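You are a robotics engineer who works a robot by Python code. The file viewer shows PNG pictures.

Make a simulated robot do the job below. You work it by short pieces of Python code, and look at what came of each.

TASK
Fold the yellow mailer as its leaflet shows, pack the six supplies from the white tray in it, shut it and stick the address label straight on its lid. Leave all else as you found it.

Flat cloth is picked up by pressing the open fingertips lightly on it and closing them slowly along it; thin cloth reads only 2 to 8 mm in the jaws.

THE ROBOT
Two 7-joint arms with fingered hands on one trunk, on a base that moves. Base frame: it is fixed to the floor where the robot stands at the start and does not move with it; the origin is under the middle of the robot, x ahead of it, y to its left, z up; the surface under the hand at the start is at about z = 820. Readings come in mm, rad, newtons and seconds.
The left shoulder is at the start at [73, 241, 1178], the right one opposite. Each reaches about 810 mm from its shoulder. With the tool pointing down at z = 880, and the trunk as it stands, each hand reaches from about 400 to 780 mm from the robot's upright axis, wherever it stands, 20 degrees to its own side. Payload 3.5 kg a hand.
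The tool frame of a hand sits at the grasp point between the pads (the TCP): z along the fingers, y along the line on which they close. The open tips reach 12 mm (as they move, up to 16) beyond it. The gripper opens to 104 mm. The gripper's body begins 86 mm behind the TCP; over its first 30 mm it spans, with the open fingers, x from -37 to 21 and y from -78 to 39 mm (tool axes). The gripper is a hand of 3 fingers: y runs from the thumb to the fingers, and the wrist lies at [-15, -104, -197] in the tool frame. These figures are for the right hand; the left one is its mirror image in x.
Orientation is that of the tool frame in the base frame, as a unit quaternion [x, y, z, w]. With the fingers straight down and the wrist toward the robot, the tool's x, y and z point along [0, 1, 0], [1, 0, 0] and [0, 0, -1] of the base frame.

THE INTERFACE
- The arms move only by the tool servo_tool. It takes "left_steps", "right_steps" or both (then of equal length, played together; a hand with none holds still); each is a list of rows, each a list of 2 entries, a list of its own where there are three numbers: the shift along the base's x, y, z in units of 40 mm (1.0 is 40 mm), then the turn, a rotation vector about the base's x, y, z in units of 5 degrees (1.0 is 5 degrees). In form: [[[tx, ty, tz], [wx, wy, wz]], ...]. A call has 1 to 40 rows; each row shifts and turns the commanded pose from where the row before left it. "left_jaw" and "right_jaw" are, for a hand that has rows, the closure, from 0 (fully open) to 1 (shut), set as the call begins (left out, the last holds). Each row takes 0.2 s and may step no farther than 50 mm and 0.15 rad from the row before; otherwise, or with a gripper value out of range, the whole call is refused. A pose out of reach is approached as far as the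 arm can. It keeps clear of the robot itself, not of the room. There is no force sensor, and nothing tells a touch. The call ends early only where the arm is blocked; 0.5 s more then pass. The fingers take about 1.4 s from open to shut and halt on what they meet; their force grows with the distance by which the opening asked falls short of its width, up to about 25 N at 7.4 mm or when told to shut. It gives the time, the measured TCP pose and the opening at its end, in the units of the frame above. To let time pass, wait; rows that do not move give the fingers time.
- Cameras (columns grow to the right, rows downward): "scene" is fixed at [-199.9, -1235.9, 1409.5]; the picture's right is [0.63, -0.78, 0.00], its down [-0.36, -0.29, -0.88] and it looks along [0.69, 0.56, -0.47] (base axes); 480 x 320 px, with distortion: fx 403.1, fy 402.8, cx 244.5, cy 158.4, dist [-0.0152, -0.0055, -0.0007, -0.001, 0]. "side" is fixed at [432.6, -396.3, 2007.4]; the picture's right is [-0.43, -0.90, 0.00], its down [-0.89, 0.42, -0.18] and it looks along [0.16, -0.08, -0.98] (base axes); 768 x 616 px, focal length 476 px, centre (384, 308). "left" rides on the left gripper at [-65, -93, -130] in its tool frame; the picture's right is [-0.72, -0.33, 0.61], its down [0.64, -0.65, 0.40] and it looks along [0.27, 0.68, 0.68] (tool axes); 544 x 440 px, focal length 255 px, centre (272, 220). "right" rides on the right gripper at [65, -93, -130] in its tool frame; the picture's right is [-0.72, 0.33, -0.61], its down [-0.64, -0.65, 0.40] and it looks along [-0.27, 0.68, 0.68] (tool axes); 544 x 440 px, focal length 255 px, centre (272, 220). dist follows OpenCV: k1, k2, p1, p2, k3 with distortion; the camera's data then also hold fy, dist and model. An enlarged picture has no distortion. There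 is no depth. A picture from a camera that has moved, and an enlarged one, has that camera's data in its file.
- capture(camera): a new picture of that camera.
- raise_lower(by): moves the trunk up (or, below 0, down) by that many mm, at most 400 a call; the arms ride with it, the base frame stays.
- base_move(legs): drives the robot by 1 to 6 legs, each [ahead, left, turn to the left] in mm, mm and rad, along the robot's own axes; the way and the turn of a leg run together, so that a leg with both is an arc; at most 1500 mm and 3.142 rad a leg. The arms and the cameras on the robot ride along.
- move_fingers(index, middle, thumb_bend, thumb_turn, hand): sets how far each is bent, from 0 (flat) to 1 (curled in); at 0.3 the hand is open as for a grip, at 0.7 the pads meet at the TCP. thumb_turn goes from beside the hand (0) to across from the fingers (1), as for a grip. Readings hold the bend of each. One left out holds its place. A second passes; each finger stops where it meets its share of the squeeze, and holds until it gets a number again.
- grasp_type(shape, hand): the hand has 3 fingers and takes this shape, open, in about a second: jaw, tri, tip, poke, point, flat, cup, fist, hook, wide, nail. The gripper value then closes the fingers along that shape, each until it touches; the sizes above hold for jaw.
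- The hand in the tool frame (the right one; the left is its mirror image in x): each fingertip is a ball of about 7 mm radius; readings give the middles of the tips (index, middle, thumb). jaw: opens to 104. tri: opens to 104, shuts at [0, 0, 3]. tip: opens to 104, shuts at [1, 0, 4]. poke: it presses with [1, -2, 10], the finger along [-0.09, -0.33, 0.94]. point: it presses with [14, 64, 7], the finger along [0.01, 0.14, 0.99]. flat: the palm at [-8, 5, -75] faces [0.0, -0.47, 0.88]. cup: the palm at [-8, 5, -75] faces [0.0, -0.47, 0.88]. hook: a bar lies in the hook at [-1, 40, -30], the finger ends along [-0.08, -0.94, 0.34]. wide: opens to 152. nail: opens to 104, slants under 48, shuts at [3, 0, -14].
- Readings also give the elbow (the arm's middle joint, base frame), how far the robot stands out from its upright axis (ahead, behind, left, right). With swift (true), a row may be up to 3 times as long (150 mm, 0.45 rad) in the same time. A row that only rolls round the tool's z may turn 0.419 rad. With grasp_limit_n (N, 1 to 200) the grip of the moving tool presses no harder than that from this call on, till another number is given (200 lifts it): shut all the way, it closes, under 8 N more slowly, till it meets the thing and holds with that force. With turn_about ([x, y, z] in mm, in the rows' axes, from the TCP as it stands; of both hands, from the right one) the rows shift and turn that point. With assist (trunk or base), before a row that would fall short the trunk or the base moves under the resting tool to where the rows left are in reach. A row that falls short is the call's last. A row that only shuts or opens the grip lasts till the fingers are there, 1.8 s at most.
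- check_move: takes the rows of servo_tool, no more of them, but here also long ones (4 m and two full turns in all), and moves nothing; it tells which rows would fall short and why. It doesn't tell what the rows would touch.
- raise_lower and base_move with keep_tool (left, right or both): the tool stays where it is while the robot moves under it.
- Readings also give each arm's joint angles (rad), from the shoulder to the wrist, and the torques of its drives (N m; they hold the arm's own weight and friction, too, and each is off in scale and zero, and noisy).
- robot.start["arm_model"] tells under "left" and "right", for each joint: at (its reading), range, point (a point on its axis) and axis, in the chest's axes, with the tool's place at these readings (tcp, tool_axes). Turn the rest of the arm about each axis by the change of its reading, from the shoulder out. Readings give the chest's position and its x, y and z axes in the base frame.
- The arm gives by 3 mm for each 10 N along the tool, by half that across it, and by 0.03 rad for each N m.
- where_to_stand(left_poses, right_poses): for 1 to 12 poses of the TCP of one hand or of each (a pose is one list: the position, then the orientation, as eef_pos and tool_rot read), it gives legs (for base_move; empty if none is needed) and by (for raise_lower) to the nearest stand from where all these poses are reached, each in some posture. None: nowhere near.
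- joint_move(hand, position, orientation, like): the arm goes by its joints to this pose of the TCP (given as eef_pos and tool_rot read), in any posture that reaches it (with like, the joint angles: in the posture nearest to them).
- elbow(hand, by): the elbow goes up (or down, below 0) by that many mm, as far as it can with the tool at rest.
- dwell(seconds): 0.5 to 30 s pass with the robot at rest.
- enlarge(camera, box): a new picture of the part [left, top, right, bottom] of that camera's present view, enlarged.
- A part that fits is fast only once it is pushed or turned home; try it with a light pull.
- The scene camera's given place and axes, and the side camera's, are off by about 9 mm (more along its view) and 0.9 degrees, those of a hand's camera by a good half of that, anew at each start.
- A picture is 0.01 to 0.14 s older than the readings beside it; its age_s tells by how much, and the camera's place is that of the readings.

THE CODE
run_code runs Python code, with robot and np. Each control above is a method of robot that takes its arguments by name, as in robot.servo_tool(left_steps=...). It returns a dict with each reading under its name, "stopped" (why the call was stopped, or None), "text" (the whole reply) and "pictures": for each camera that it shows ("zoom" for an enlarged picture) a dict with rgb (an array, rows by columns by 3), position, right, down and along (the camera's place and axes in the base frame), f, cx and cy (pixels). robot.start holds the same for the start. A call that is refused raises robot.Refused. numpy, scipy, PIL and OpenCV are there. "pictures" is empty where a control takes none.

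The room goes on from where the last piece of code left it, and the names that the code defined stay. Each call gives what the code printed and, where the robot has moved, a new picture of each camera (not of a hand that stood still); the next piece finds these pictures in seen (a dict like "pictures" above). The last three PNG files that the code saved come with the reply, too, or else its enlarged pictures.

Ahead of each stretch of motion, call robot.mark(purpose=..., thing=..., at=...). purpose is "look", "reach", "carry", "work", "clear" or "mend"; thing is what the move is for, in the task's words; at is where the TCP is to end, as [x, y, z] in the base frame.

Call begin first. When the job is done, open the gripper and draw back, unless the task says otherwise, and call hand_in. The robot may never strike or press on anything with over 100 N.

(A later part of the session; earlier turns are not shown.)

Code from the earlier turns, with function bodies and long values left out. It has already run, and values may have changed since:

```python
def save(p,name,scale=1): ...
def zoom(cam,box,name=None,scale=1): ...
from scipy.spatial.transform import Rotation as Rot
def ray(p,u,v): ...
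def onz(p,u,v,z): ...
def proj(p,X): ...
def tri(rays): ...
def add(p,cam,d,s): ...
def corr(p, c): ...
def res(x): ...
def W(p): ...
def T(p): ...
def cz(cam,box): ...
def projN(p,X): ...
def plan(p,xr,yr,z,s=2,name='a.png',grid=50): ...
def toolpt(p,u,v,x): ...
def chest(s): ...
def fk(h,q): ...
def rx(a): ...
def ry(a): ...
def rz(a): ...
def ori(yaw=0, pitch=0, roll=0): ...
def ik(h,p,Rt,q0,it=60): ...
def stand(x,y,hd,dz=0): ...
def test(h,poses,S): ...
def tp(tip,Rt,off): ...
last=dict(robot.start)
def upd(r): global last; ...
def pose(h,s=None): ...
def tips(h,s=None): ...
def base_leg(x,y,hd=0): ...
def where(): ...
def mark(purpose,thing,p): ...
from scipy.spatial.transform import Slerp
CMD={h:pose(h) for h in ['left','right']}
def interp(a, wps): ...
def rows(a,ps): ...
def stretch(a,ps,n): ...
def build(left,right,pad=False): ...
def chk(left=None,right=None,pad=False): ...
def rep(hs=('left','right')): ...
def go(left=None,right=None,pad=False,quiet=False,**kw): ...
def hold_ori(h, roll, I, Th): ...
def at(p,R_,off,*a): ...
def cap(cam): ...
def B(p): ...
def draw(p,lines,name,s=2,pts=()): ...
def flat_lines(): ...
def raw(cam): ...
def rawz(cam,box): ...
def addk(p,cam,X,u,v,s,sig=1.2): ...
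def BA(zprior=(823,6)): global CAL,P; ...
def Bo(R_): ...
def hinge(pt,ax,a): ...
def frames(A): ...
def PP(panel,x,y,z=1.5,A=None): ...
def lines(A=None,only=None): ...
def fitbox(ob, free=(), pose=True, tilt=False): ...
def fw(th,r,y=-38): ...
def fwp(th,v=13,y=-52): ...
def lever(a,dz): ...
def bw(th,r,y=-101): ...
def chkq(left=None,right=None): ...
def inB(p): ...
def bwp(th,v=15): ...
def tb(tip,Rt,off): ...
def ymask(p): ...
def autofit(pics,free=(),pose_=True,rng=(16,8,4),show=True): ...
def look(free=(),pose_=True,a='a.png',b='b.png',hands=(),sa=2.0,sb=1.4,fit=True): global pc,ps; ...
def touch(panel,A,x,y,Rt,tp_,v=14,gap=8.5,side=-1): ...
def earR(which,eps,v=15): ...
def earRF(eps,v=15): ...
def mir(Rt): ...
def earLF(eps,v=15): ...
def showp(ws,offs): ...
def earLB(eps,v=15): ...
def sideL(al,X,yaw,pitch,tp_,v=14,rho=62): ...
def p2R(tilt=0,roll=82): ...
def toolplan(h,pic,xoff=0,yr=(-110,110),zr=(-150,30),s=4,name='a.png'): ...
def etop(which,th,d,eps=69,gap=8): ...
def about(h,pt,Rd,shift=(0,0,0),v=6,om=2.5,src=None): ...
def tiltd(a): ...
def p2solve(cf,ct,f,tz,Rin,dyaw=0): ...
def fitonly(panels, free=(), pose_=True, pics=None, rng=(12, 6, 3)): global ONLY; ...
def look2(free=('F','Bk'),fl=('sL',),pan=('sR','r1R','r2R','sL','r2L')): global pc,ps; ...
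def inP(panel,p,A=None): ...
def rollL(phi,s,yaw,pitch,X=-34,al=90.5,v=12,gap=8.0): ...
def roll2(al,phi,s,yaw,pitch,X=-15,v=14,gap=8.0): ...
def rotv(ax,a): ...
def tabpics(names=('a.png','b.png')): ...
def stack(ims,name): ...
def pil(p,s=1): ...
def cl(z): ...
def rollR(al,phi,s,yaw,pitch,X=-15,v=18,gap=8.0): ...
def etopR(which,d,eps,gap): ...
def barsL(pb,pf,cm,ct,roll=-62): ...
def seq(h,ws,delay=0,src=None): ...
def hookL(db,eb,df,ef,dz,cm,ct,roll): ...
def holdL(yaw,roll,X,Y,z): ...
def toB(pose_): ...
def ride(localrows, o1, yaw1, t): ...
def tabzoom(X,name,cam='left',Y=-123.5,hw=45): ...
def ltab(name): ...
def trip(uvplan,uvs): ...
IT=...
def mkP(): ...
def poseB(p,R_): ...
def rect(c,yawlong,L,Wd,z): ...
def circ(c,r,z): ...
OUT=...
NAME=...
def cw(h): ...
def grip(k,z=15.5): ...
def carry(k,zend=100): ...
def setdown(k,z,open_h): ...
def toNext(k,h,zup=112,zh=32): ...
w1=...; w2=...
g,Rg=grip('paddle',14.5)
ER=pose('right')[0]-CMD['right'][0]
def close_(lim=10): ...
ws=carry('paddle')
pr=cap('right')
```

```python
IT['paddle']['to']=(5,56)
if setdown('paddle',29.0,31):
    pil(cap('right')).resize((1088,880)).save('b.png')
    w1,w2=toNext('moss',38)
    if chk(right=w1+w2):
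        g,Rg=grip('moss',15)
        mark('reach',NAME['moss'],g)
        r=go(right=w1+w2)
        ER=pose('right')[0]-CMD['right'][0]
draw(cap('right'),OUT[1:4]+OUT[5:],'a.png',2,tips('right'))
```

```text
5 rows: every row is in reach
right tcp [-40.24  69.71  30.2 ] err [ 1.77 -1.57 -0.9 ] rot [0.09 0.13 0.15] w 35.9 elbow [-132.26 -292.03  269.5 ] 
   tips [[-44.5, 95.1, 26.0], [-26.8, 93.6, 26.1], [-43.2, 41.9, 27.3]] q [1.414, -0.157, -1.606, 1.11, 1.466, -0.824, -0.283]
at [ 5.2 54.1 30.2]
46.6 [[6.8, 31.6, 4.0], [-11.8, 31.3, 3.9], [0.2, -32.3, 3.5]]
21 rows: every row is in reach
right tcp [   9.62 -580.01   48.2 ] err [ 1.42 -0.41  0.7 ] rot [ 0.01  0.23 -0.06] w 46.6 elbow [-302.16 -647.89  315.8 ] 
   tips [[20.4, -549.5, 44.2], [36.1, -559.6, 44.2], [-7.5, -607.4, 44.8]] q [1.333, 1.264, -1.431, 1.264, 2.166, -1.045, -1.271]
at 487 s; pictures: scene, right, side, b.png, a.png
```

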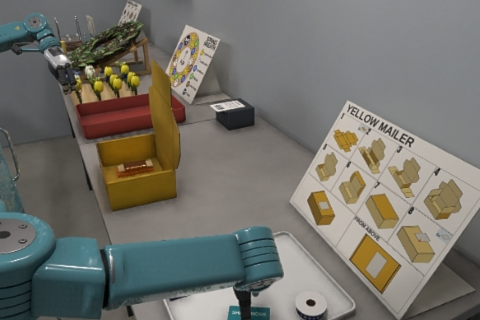

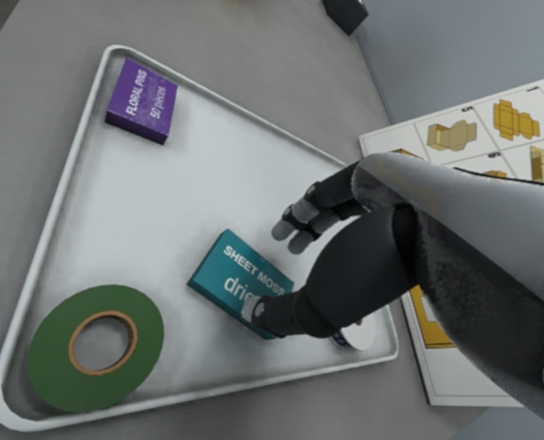

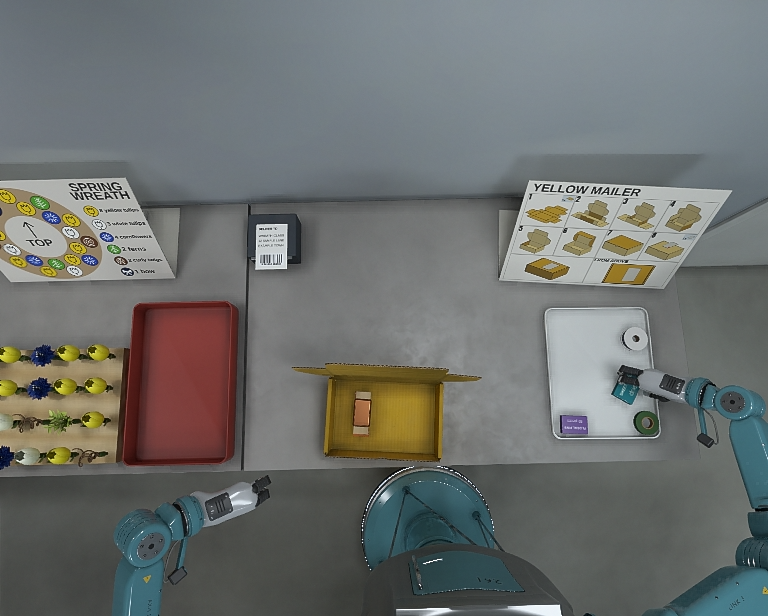

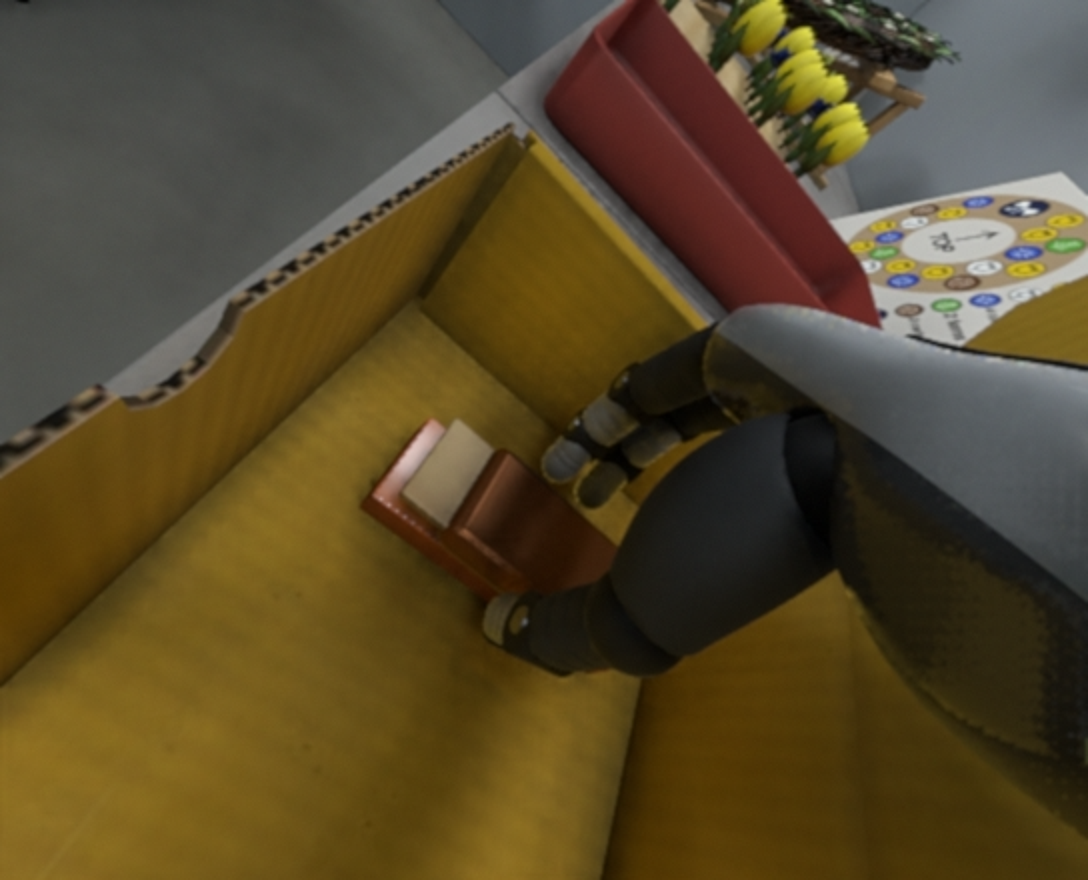

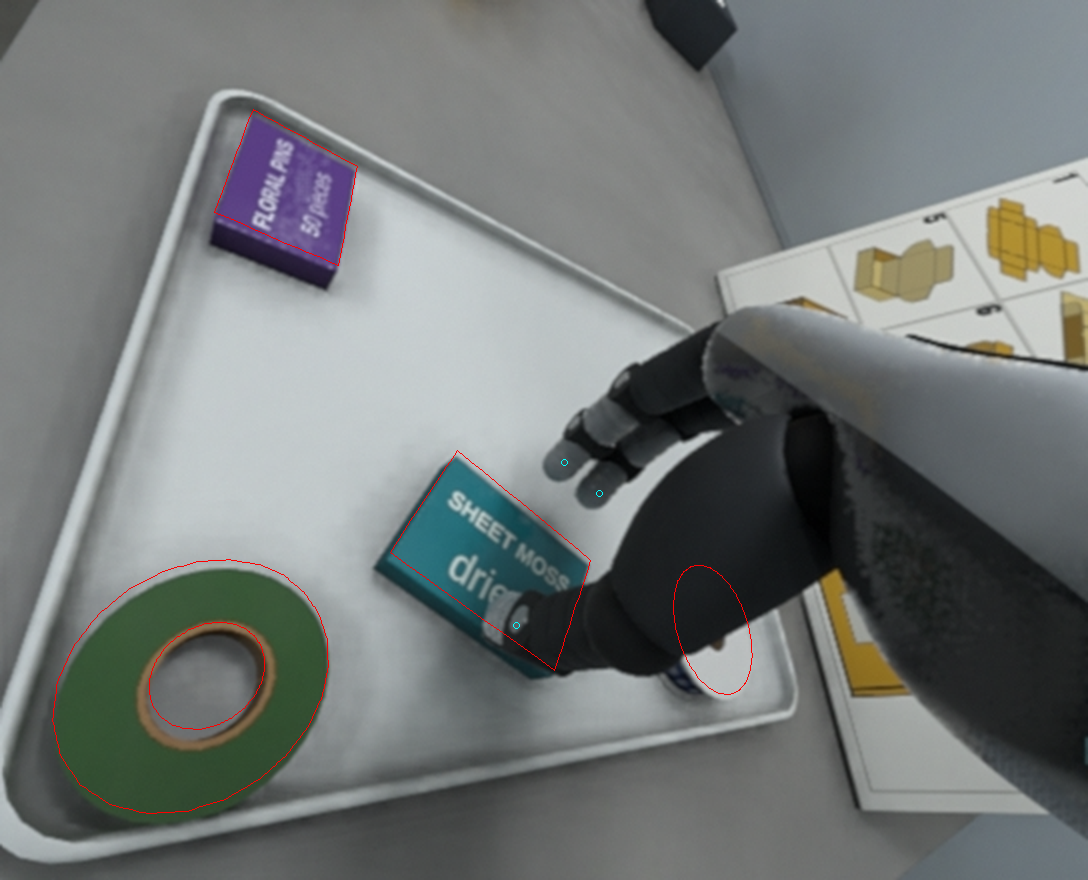

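```python
r=go(right=[(g-ER+Rg@[0,-1,0]+[0,0,-0.5],Rg,12)],right_jaw=cw(39))
ZG=close_()
ws=carry('moss')
if 40<last['right_width']<54 and chk(right=ws):
    mark('carry',NAME['moss'],B((*IT['moss']['to'],16)))
    r=go(right=ws)
pr=cap('right'); draw(pr,lines(only=('F','sR','Bk','sL','r2L','r2R')),'a.png',2,tips('right')); print(inB(pose('right')[0]),last['right_fingertips'])
```

```text
right tcp [   6.93 -580.37   17.2 ] err [ 0.67 -0.33  3.4 ] rot [ 0.24  0.1  -0.06] w 63.3 elbow [-297.27 -642.47  304.5 ] 
   tips [[21.6, -544.5, 13.4], [36.7, -552.8, 12.9], [-13.9, -614.6, 14.0]] q [1.253, 1.232, -1.424, 1.213, 2.203, -0.993, -1.346]
width 51.5 [[7.4, 31.2, 3.1], [-11.3, 31.4, 4.4], [0.3, -35.1, 2.8]] z 15.8
20 rows: every row is in reach
right tcp [-55.18 -37.17  99.9 ] err [1.68 0.97 0.6 ] rot [ 0.07  0.25 -0.21] w 43.7 elbow [-117.83 -414.84  304.8 ] 
   tips [[-58.6, -8.5, 95.5], [-41.7, -10.8, 95.9], [-58.4, -69.6, 97.3]] q [1.553, 0.248, -1.564, 1.663, 1.466, -0.908, -0.094]
[ -1.84 -53.6   99.9 ] [[5.6, 28.3, 4.5], [-11.4, 27.3, 4.0], [0.7, -32.6, 2.6]]
at 497 s; pictures: scene, right, side, a.png
```

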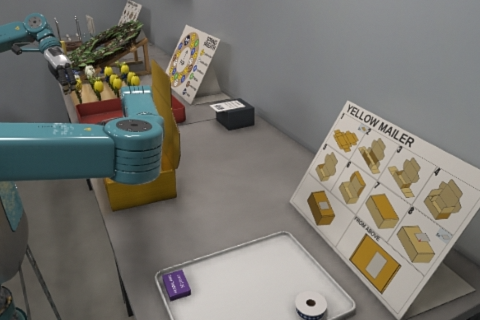

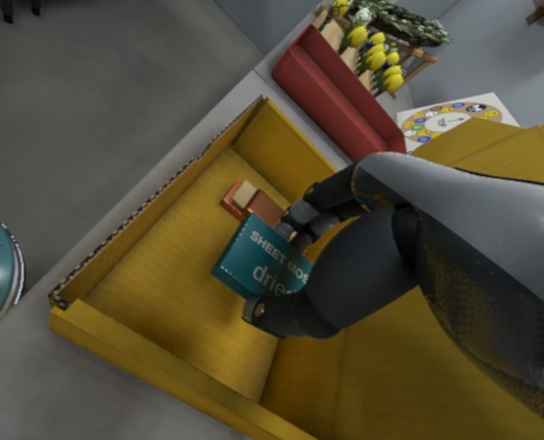

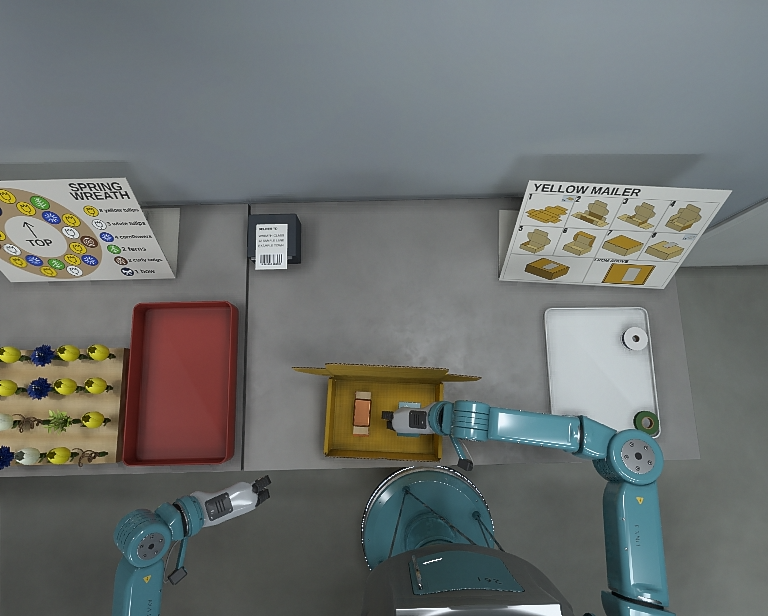

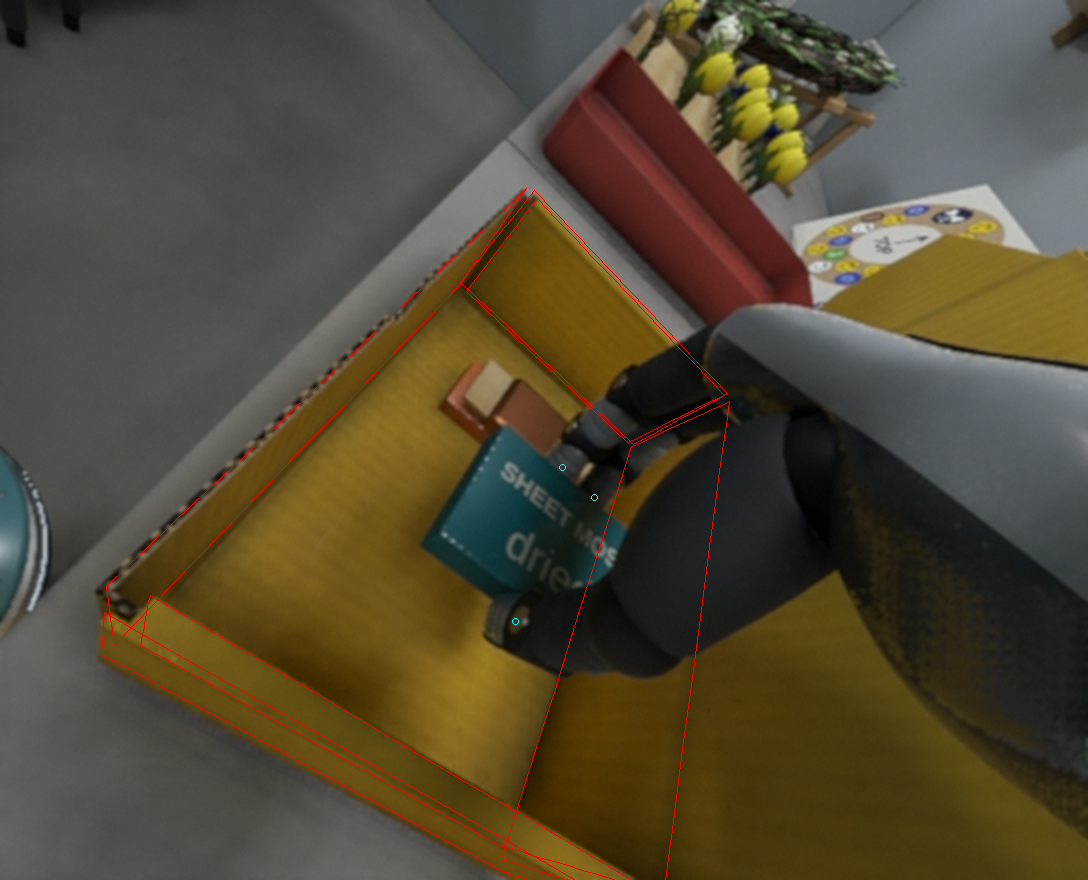

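```python
IT['moss']['to']=(-2,-52.5)
IT['pins']['c']=(-79.5,-446)
if setdown('moss',15.3,36):
    pil(cap('right')).resize((1088,880)).save('b.png')
    p,R_=CMD['right']; g,Rg=grip('pins',18.5)
    ws=[(np.array([p[0],p[1],112]),R_,28),(np.array([-66,-130,122.]),R_,42),(np.array([-79,-380,105.]),Rg,45),(g+[0,0,30],Rg,28)]
    if chk(right=ws):
        mark('reach',NAME['pins'],g)
        r=go(right=ws)
        ER=pose('right')[0]-CMD['right'][0]
draw(cap('right'),OUT[1:2]+OUT[5:]+[np.array([[180,-392,14],[-90,-387.5,14]])],'a.png',2,tips('right'))
draw(cz('side',[290,355,500,520]),lines(),'c.png',1.2)
```

```text
5 rows: every row is in reach
right tcp [-55.89 -36.83  14.9 ] err [1.05 0.19 0.2 ] rot [ 0.07  0.25 -0.21] w 44.1 elbow [-130.84 -409.46  266.6 ] 
   tips [[-60.3, -9.8, 10.8], [-44.3, -9.4, 11.0], [-59.1, -69.3, 12.3]] q [1.401, 0.22, -1.653, 1.553, 1.37, -0.778, -0.173]
at [ -2.6 -53.3  14.9]
58.3 [[6.1, 35.3, 4.1], [-11.2, 36.6, 4.1], [-0.1, -35.5, 2.7]]
17 rows: every row is in reach
right tcp [ -79.21 -445.24   48.7 ] err [0.29 0.76 0.2 ] rot [-0.13  0.09 -0.19] w 48.6 elbow [-320.08 -653.66  319.8 ] 
   tips [[-82.8, -412.8, 44.0], [-66.1, -414.4, 45.5], [-80.8, -477.1, 46.2]] q [1.323, 1.326, -1.477, 1.805, 2.04, -1.028, -1.262]
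at 509 s; pictures: scene, right, side, b.png, a.png, c.png
```

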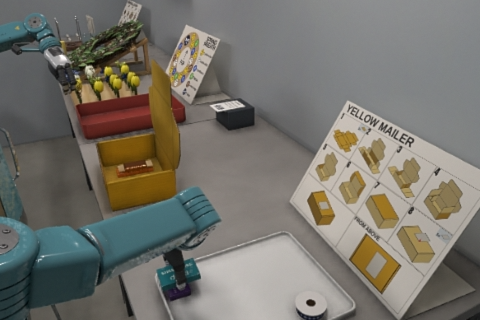

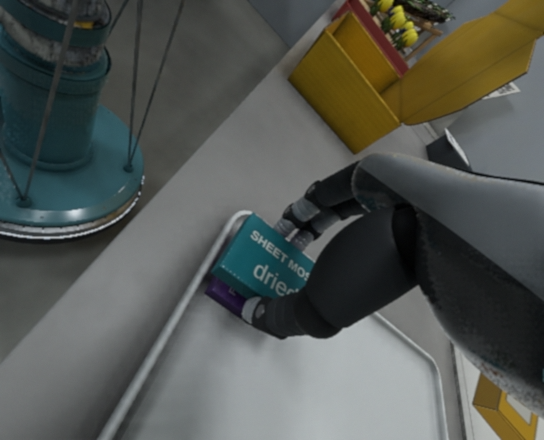

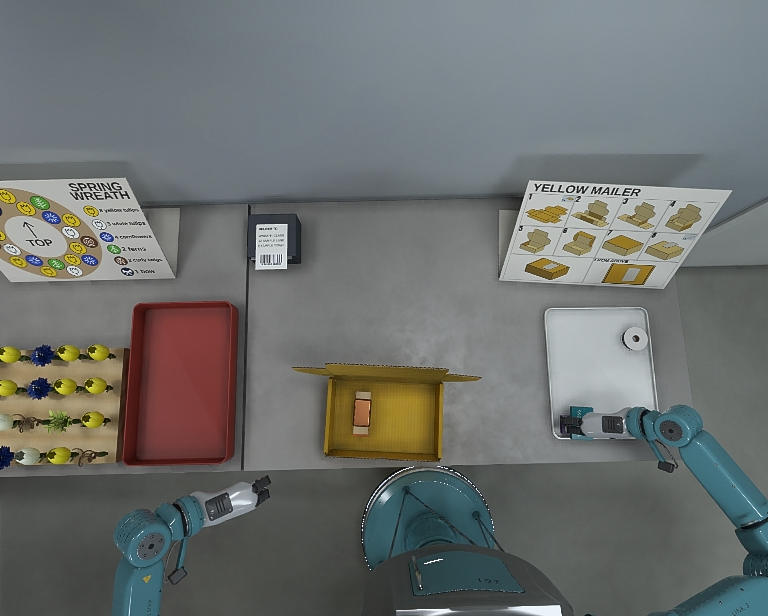

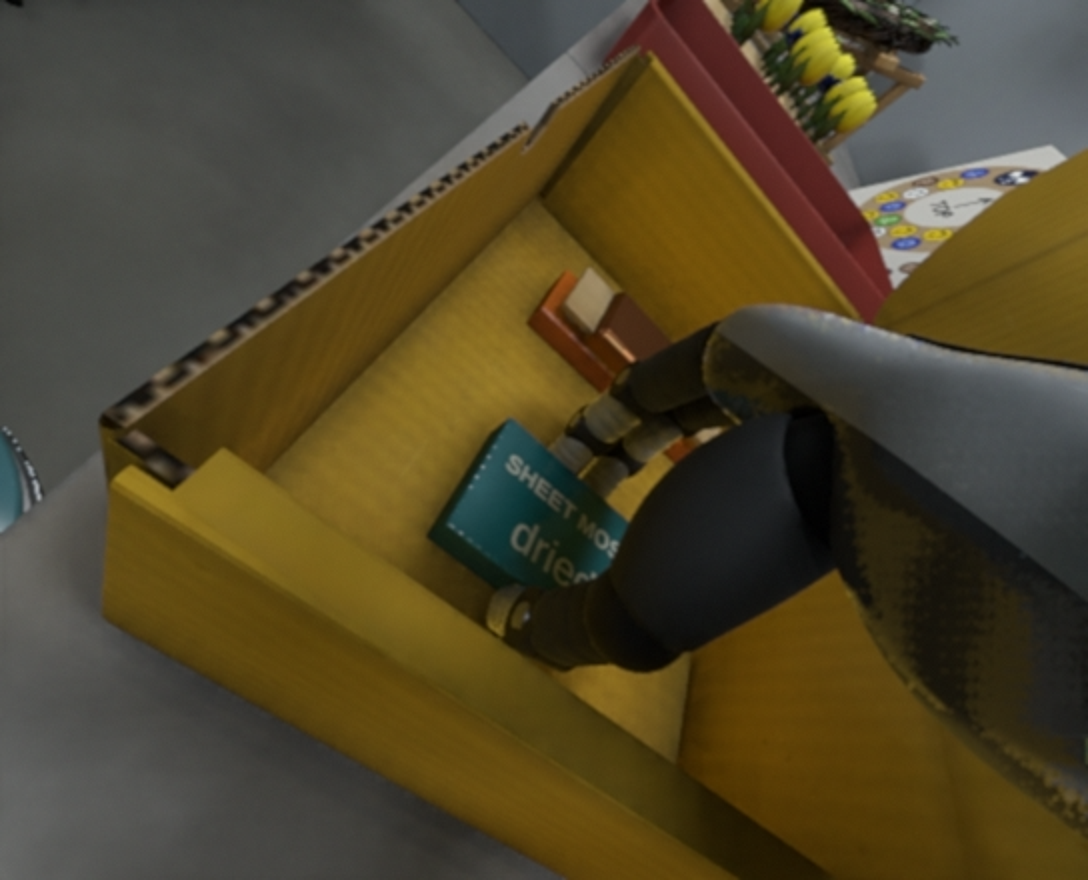

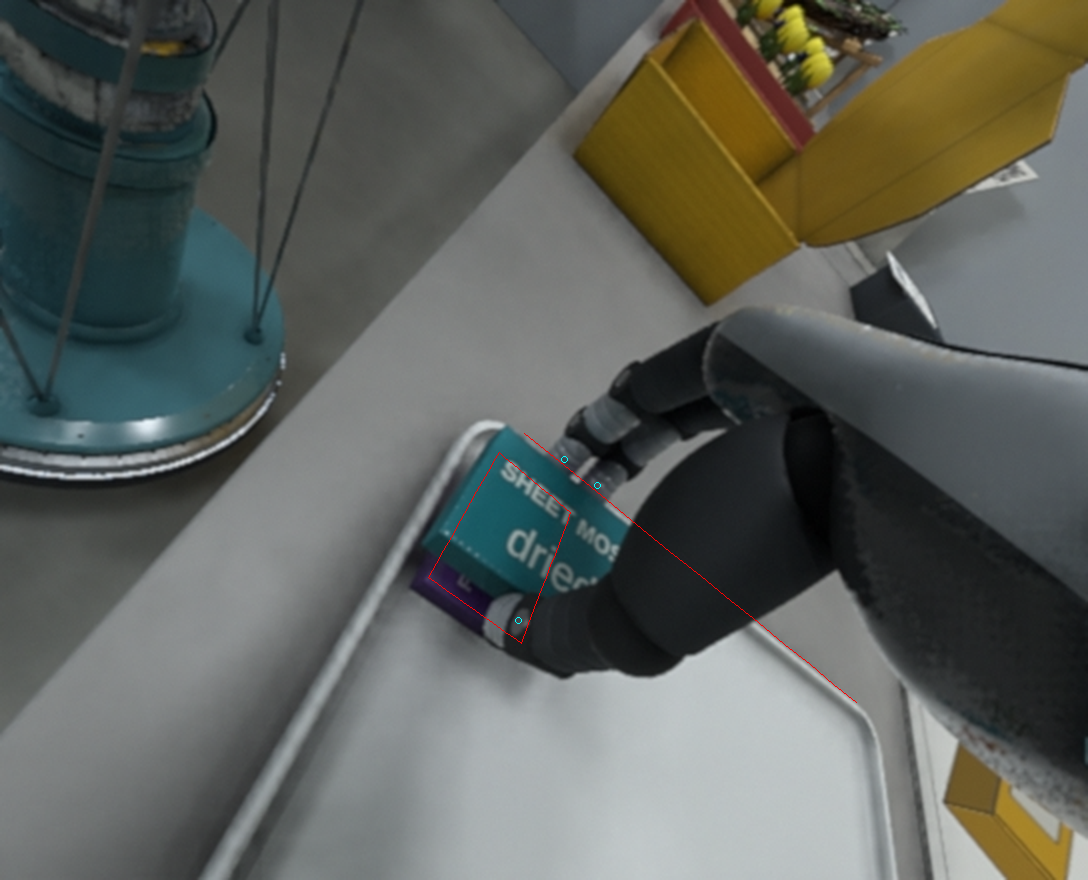

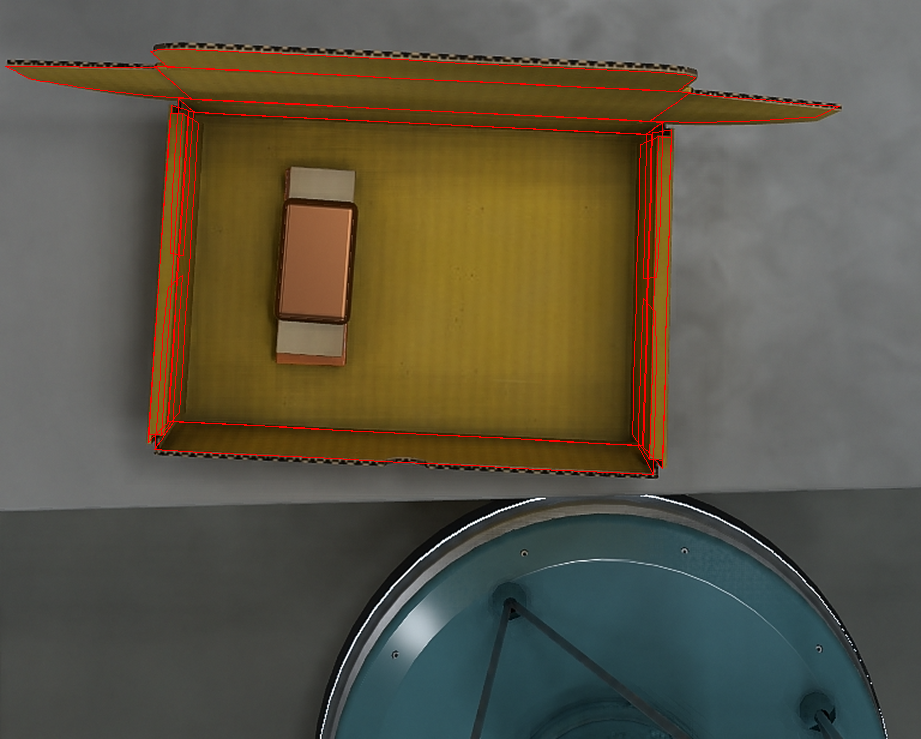

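```python
print(r['text']); print(cw(36))
pil(cz('right',[170,160,370,370])).resize((1088,880)).save('a.png'); pil(cz('scene',[140,235,230,310])).resize((960,640)).save('b.png')
```

```text
time_s: 507.7
left_eef_pos: [377.7, -93.6, 1035.0]
left_tool_rot: [0.995, -0.041, 0.005, 0.094]
left_width: 12.8
left_shape: jaw
left_bend: [0.74, 0.76, 0.79, 1.0]
left_fingertips: [[-6.4, -1.4, -4.0], [8.9, -3.5, -8.0], [1.3, 10.6, -8.2]]
left_joint angles: [2.059, 1.901, -1.71, 2.028, -0.857, 1.368, 2.042]
left_joint torques: [1.84, -5.45, 3.6, 0.52, 0.81, -0.14, 0.15]
left_elbow: [153.2, 165.2, 1148.5]
right_eef_pos: [166.8, -776.8, 868.5]
right_tool_rot: [0.244, 0.97, -0.001, -0.001]
right_width: 48.6
right_shape: wide
right_bend: [0.51, 0.51, 0.51, 1.0]
right_fingertips: [[5.7, 32.1, 4.6], [-11.1, 31.6, 3.1], [-0.5, -31.9, 2.6]]
right_joint angles: [1.323, 1.326, -1.477, 1.805, 2.04, -1.028, -1.262]
right_joint torques: [5.92, 4.02, 5.06, 0.46, 0.43, 0.08, 0.08]
right_elbow: [-138.9, -866.3, 1139.6]
right joints allow a turn about the tool's z of: [3.316, -2.443]
trunk travel left (down, up): [-274.0, 480.0]
robot x, y, heading: [-75.9, -316.6, -0.424]
stands out: [462.0, 240.0, 605.0, 589.0]
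chest position: [-24.9, -341.6, 1182.3]
chest axes: [[0.9009, -0.408, -0.1478], [0.4125, 0.911, -0.0001], [0.1346, -0.0609, 0.989]]
0.62
at 512 s; pictures: a.png, b.png
```

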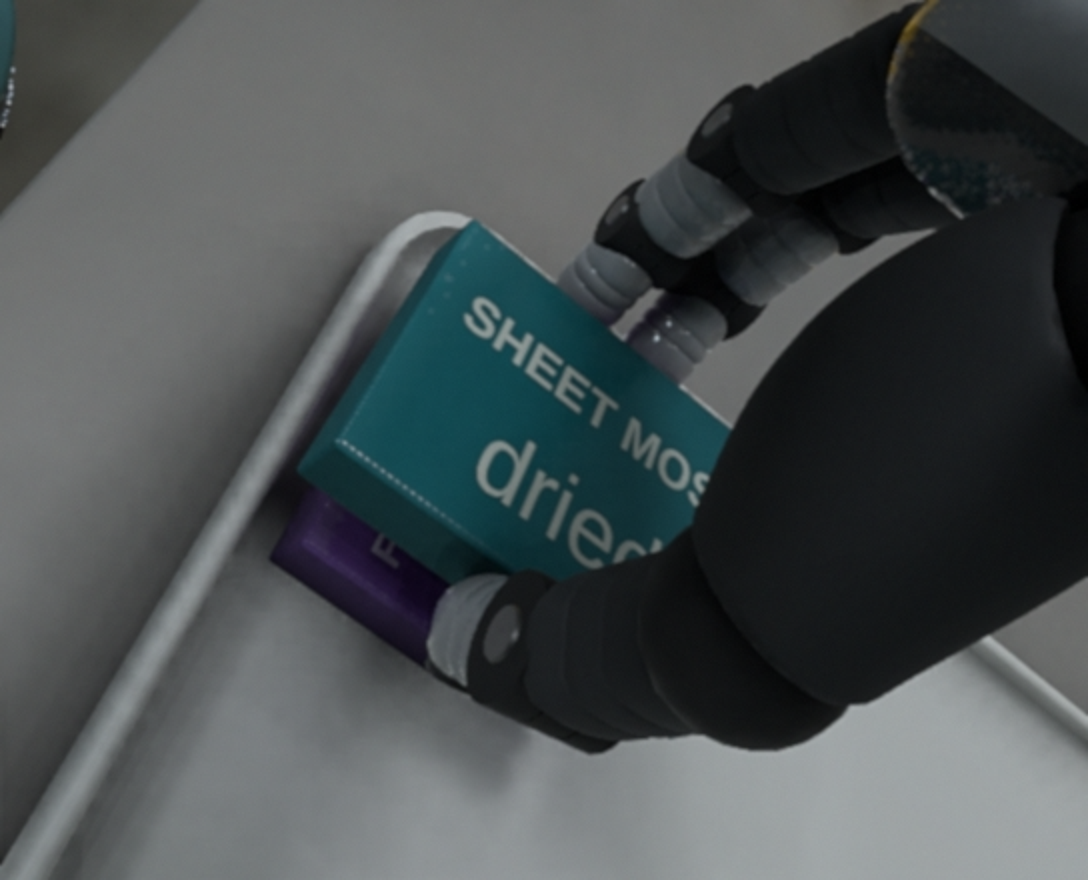

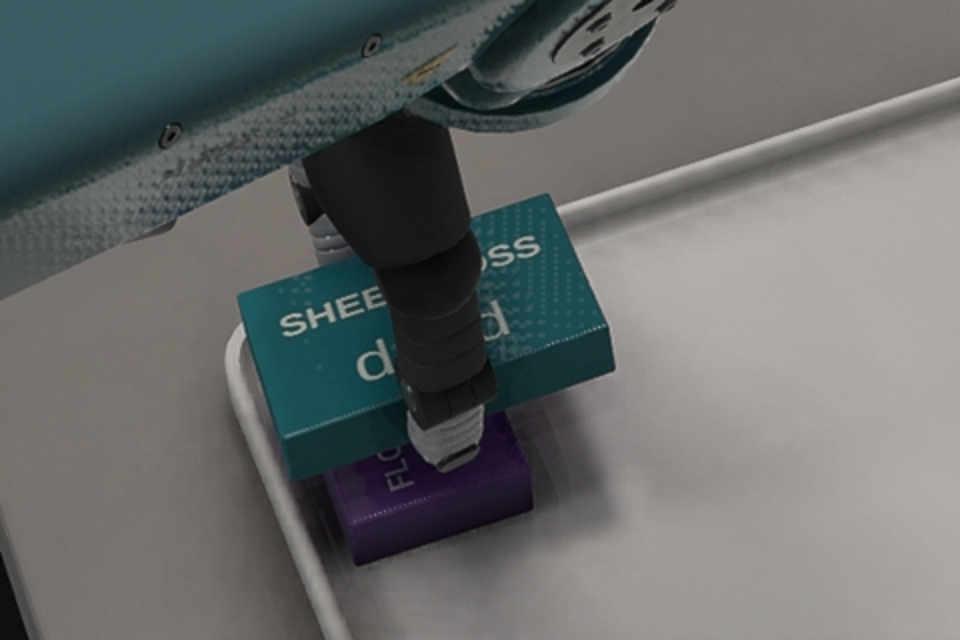

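```python
mark('mend',NAME['moss'],B((*IT['moss']['to'],15)))
ZG=close_()
p,R_=CMD['right']; Rt=Bo(ori(90)); hi=B((*IT['moss']['to'],100))
ws=[(np.array([-78,-390,108.]),R_,28),(np.array([-72,-250,126.]),Rt,44),(np.array([-58,-85,126.]),Rt,44),(hi-[1,0,0],Rt,26),(hi-[1,0,72],Rt,26),(hi-[1,0,84.7],Rt,7)]
if last['right_width']>40 and chk(right=ws):
    r=go(right=ws); print(inB(pose('right')[0]))
    mark('clear',NAME['moss'],hi)
    r=go(right=[CMD['right']],right_jaw=cw(40.5),quiet=True); print(last['right_width'],last['right_fingertips'],last['right_bend'])
pil(cap('right')).resize((1088,880)).save('a.png')
r=upd(robot.check_move(right_steps=[[[0,0,1],[0,0,0]]])); print(r['text'][:700])
```

```text
width 45.3 [[5.3, 29.9, 3.9], [-10.6, 29.3, 4.6], [0.1, -30.4, 3.0]] z 48.4
19 rows: every row is in reach
right tcp [-54.62 -36.47  16.8 ] err [ 1.64 -0.42  1.5 ] rot [ 0.   0.  -0.1] w 44.8 elbow [-126.39 -401.38  269.3 ] 
   tips [[-57.7, -6.3, 12.9], [-41.9, -8.0, 12.2], [-57.0, -66.8, 13.8]] q [1.421, 0.216, -1.663, 1.552, 1.379, -0.775, -0.166]
[ -1.34 -52.87  16.8 ]
66.7 [[5.7, 40.3, 4.1], [-11.0, 39.5, 4.3], [-1.2, -40.6, 2.8]] [0.44, 0.45, 0.45, 1.0]
every row is in reach
right fingertips at the last pose, as now bent (base frame): [[372.0, -377.0, 871.0], [387.0, -385.0, 871.0], [339.0, -450.0, 873.0]]
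at 521 s; pictures: scene, right, side, a.png
```

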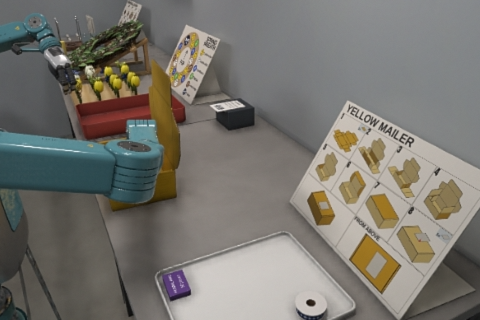

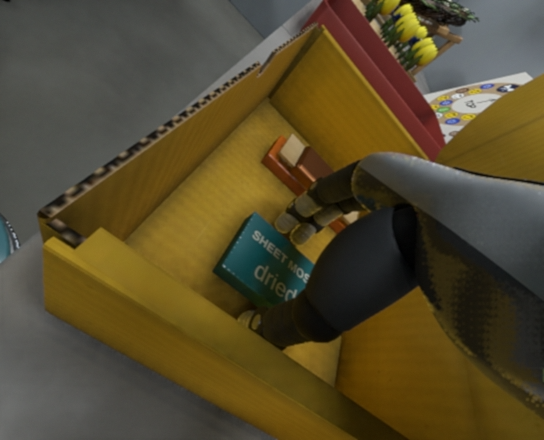

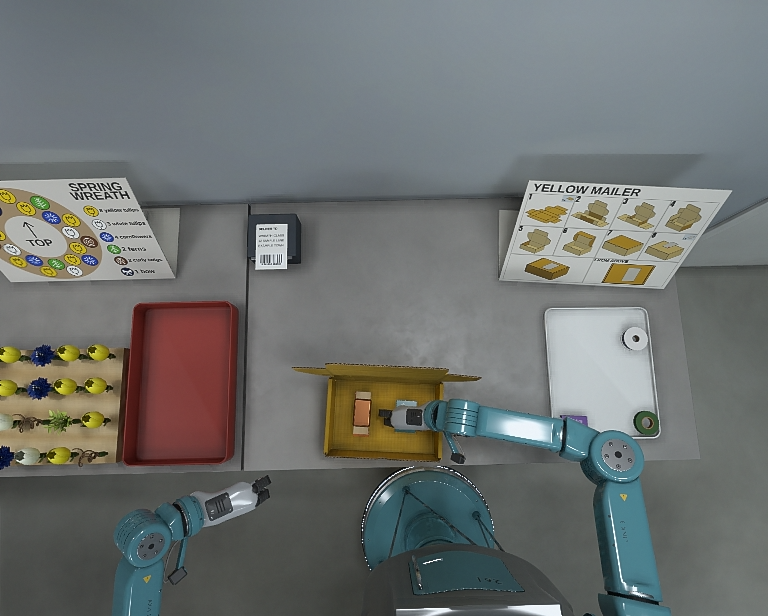

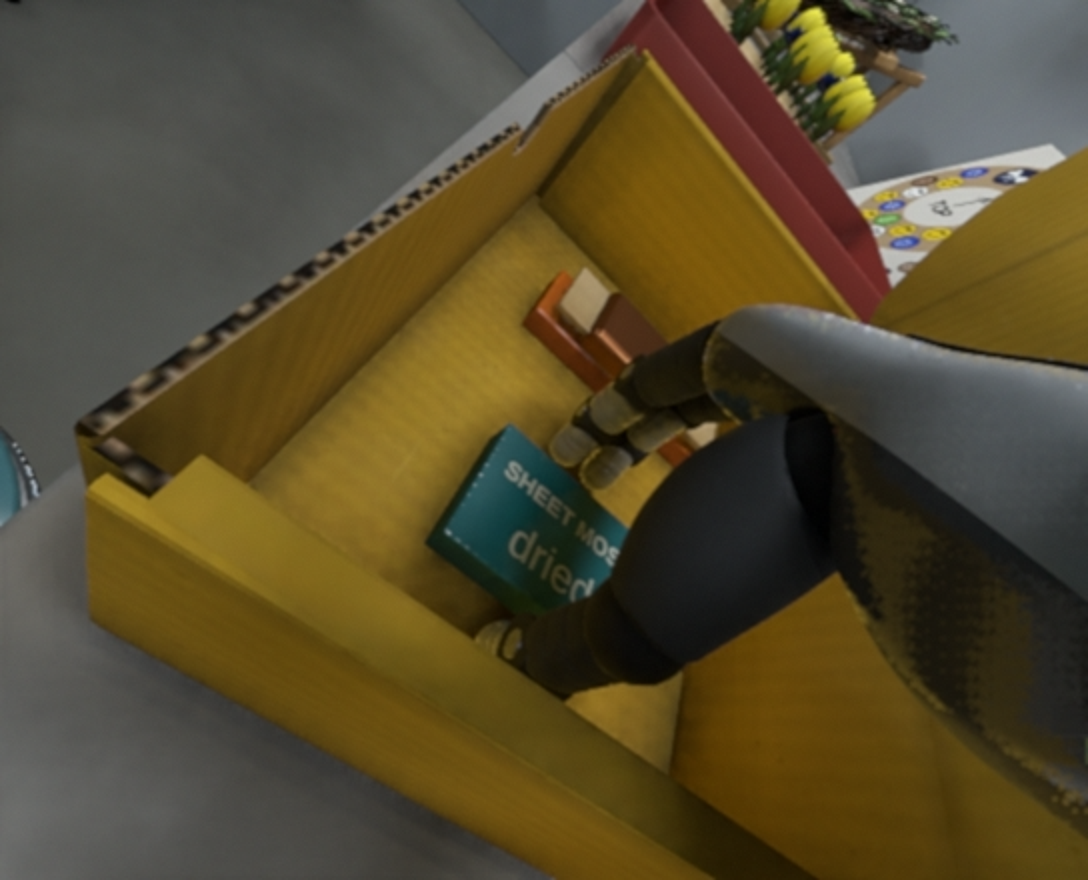

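```python
p,R_=CMD['right']; g,Rg=grip('pins',18.5)
ws=[(np.array([p[0],p[1],112]),R_,28),(np.array([-66,-130,122.]),R_,42),(np.array([-79,-380,105.]),Rg,45),(g+[0,0,28],Rg,28)]
mark('reach',NAME['pins'],g)
r=go(right=ws)
ER=pose('right')[0]-CMD['right'][0]
draw(cz('right',[150,130,400,380]),OUT[1:2]+[np.array([[180,-392,14],[-90,-387.5,14]])],'a.png',2,tips('right'))
draw(cz('side',[290,355,500,520]),lines(),'c.png',1.2)
```

```text
right tcp [ -78.75 -447.67   46.8 ] err [ 0.75 -1.67  0.3 ] rot [0.   0.   0.14] w 66.8 elbow [-318.45 -652.91  316.9 ] 
   tips [[-82.1, -407.1, 42.7], [-65.5, -408.9, 42.5], [-81.2, -488.7, 44.2]] q [1.283, 1.325, -1.436, 1.801, 2.037, -1.035, -1.272]
at 527 s; pictures: scene, right, side, a.png, c.png
```

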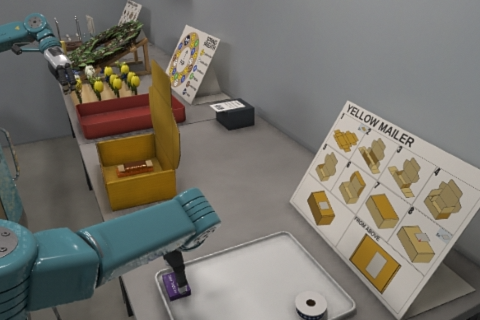

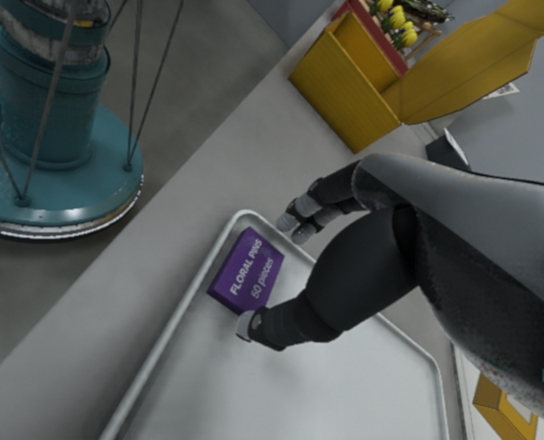

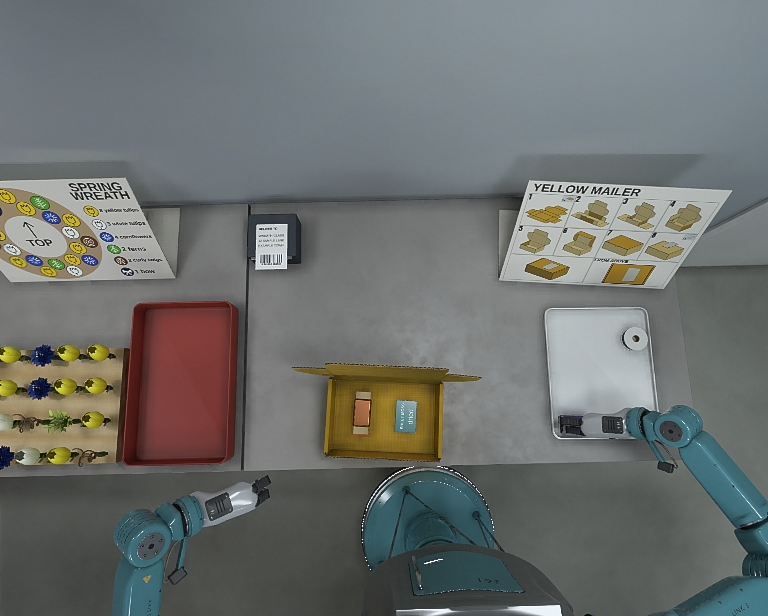

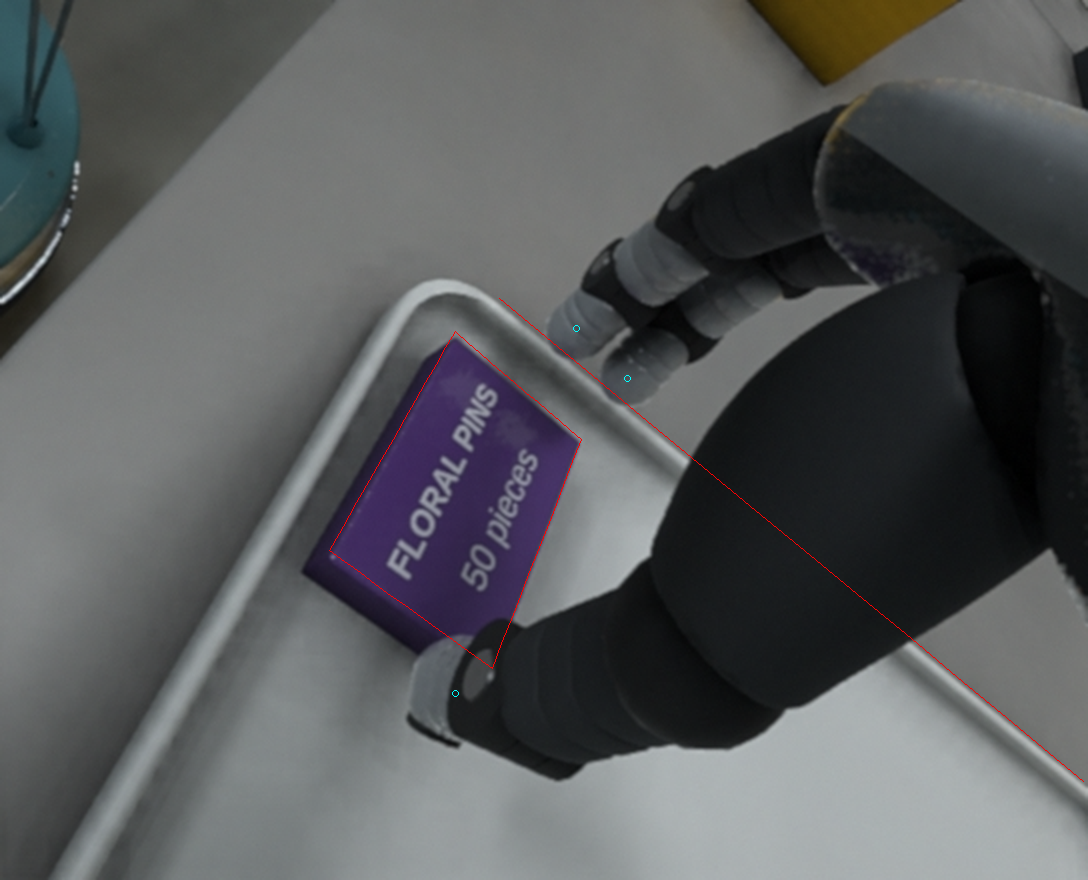

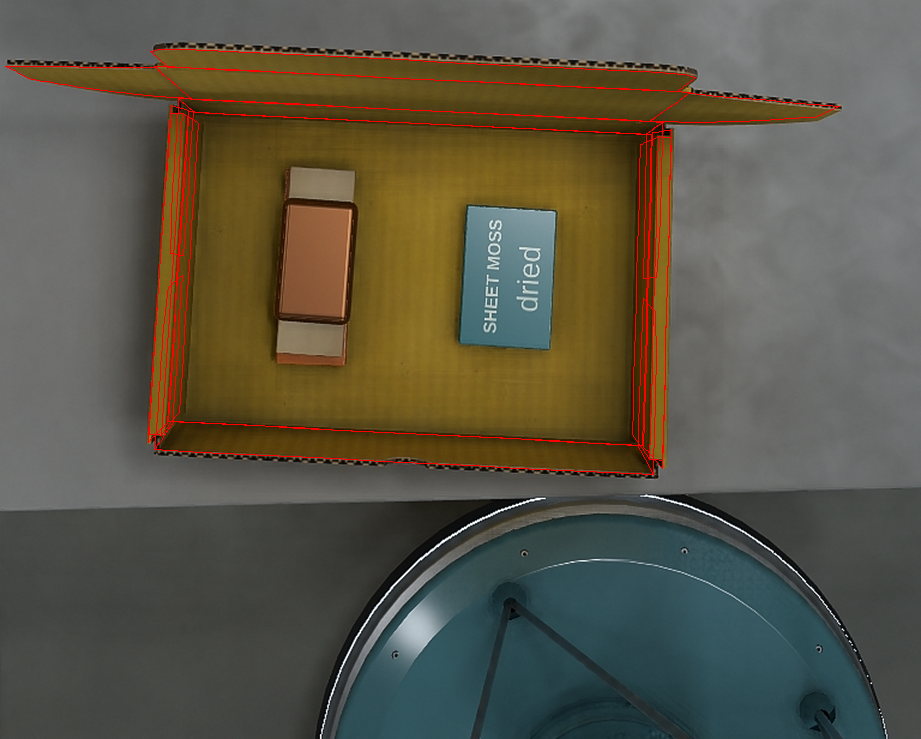

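```python
e=ER+[0,0,1.5]
ws=[(np.array([-80.5,-445.3,19.5])-e,Rg,10),(np.array([-80.5,-450.5,15.8])-e,Rg,3.5)]
r=go(right=ws,right_jaw=cw(45))
pil(cz('right',[150,130,400,380])).resize((1088,880)).save('b.png')
ZG=close_()
pil(cz('right',[150,130,400,380])).resize((1088,880)).save('a.png')
```

```text
right tcp [ -78.84 -448.7    16.5 ] err [2.41 0.14 2.5 ] rot [0.11 0.02 0.14] w 77.6 elbow [-314.6  -651.71  311.5 ] 
   tips [[-82.5, -403.5, 12.2], [-65.7, -403.6, 12.2], [-80.4, -495.0, 13.2]] q [1.279, 1.299, -1.525, 1.754, 2.054, -0.962, -1.344]
width 60.6 [[6.2, 35.6, 4.4], [-11.2, 37.5, 4.5], [-0.4, -37.9, 3.4]] z 16.8
at 534 s; pictures: scene, right, side, b.png, a.png
```

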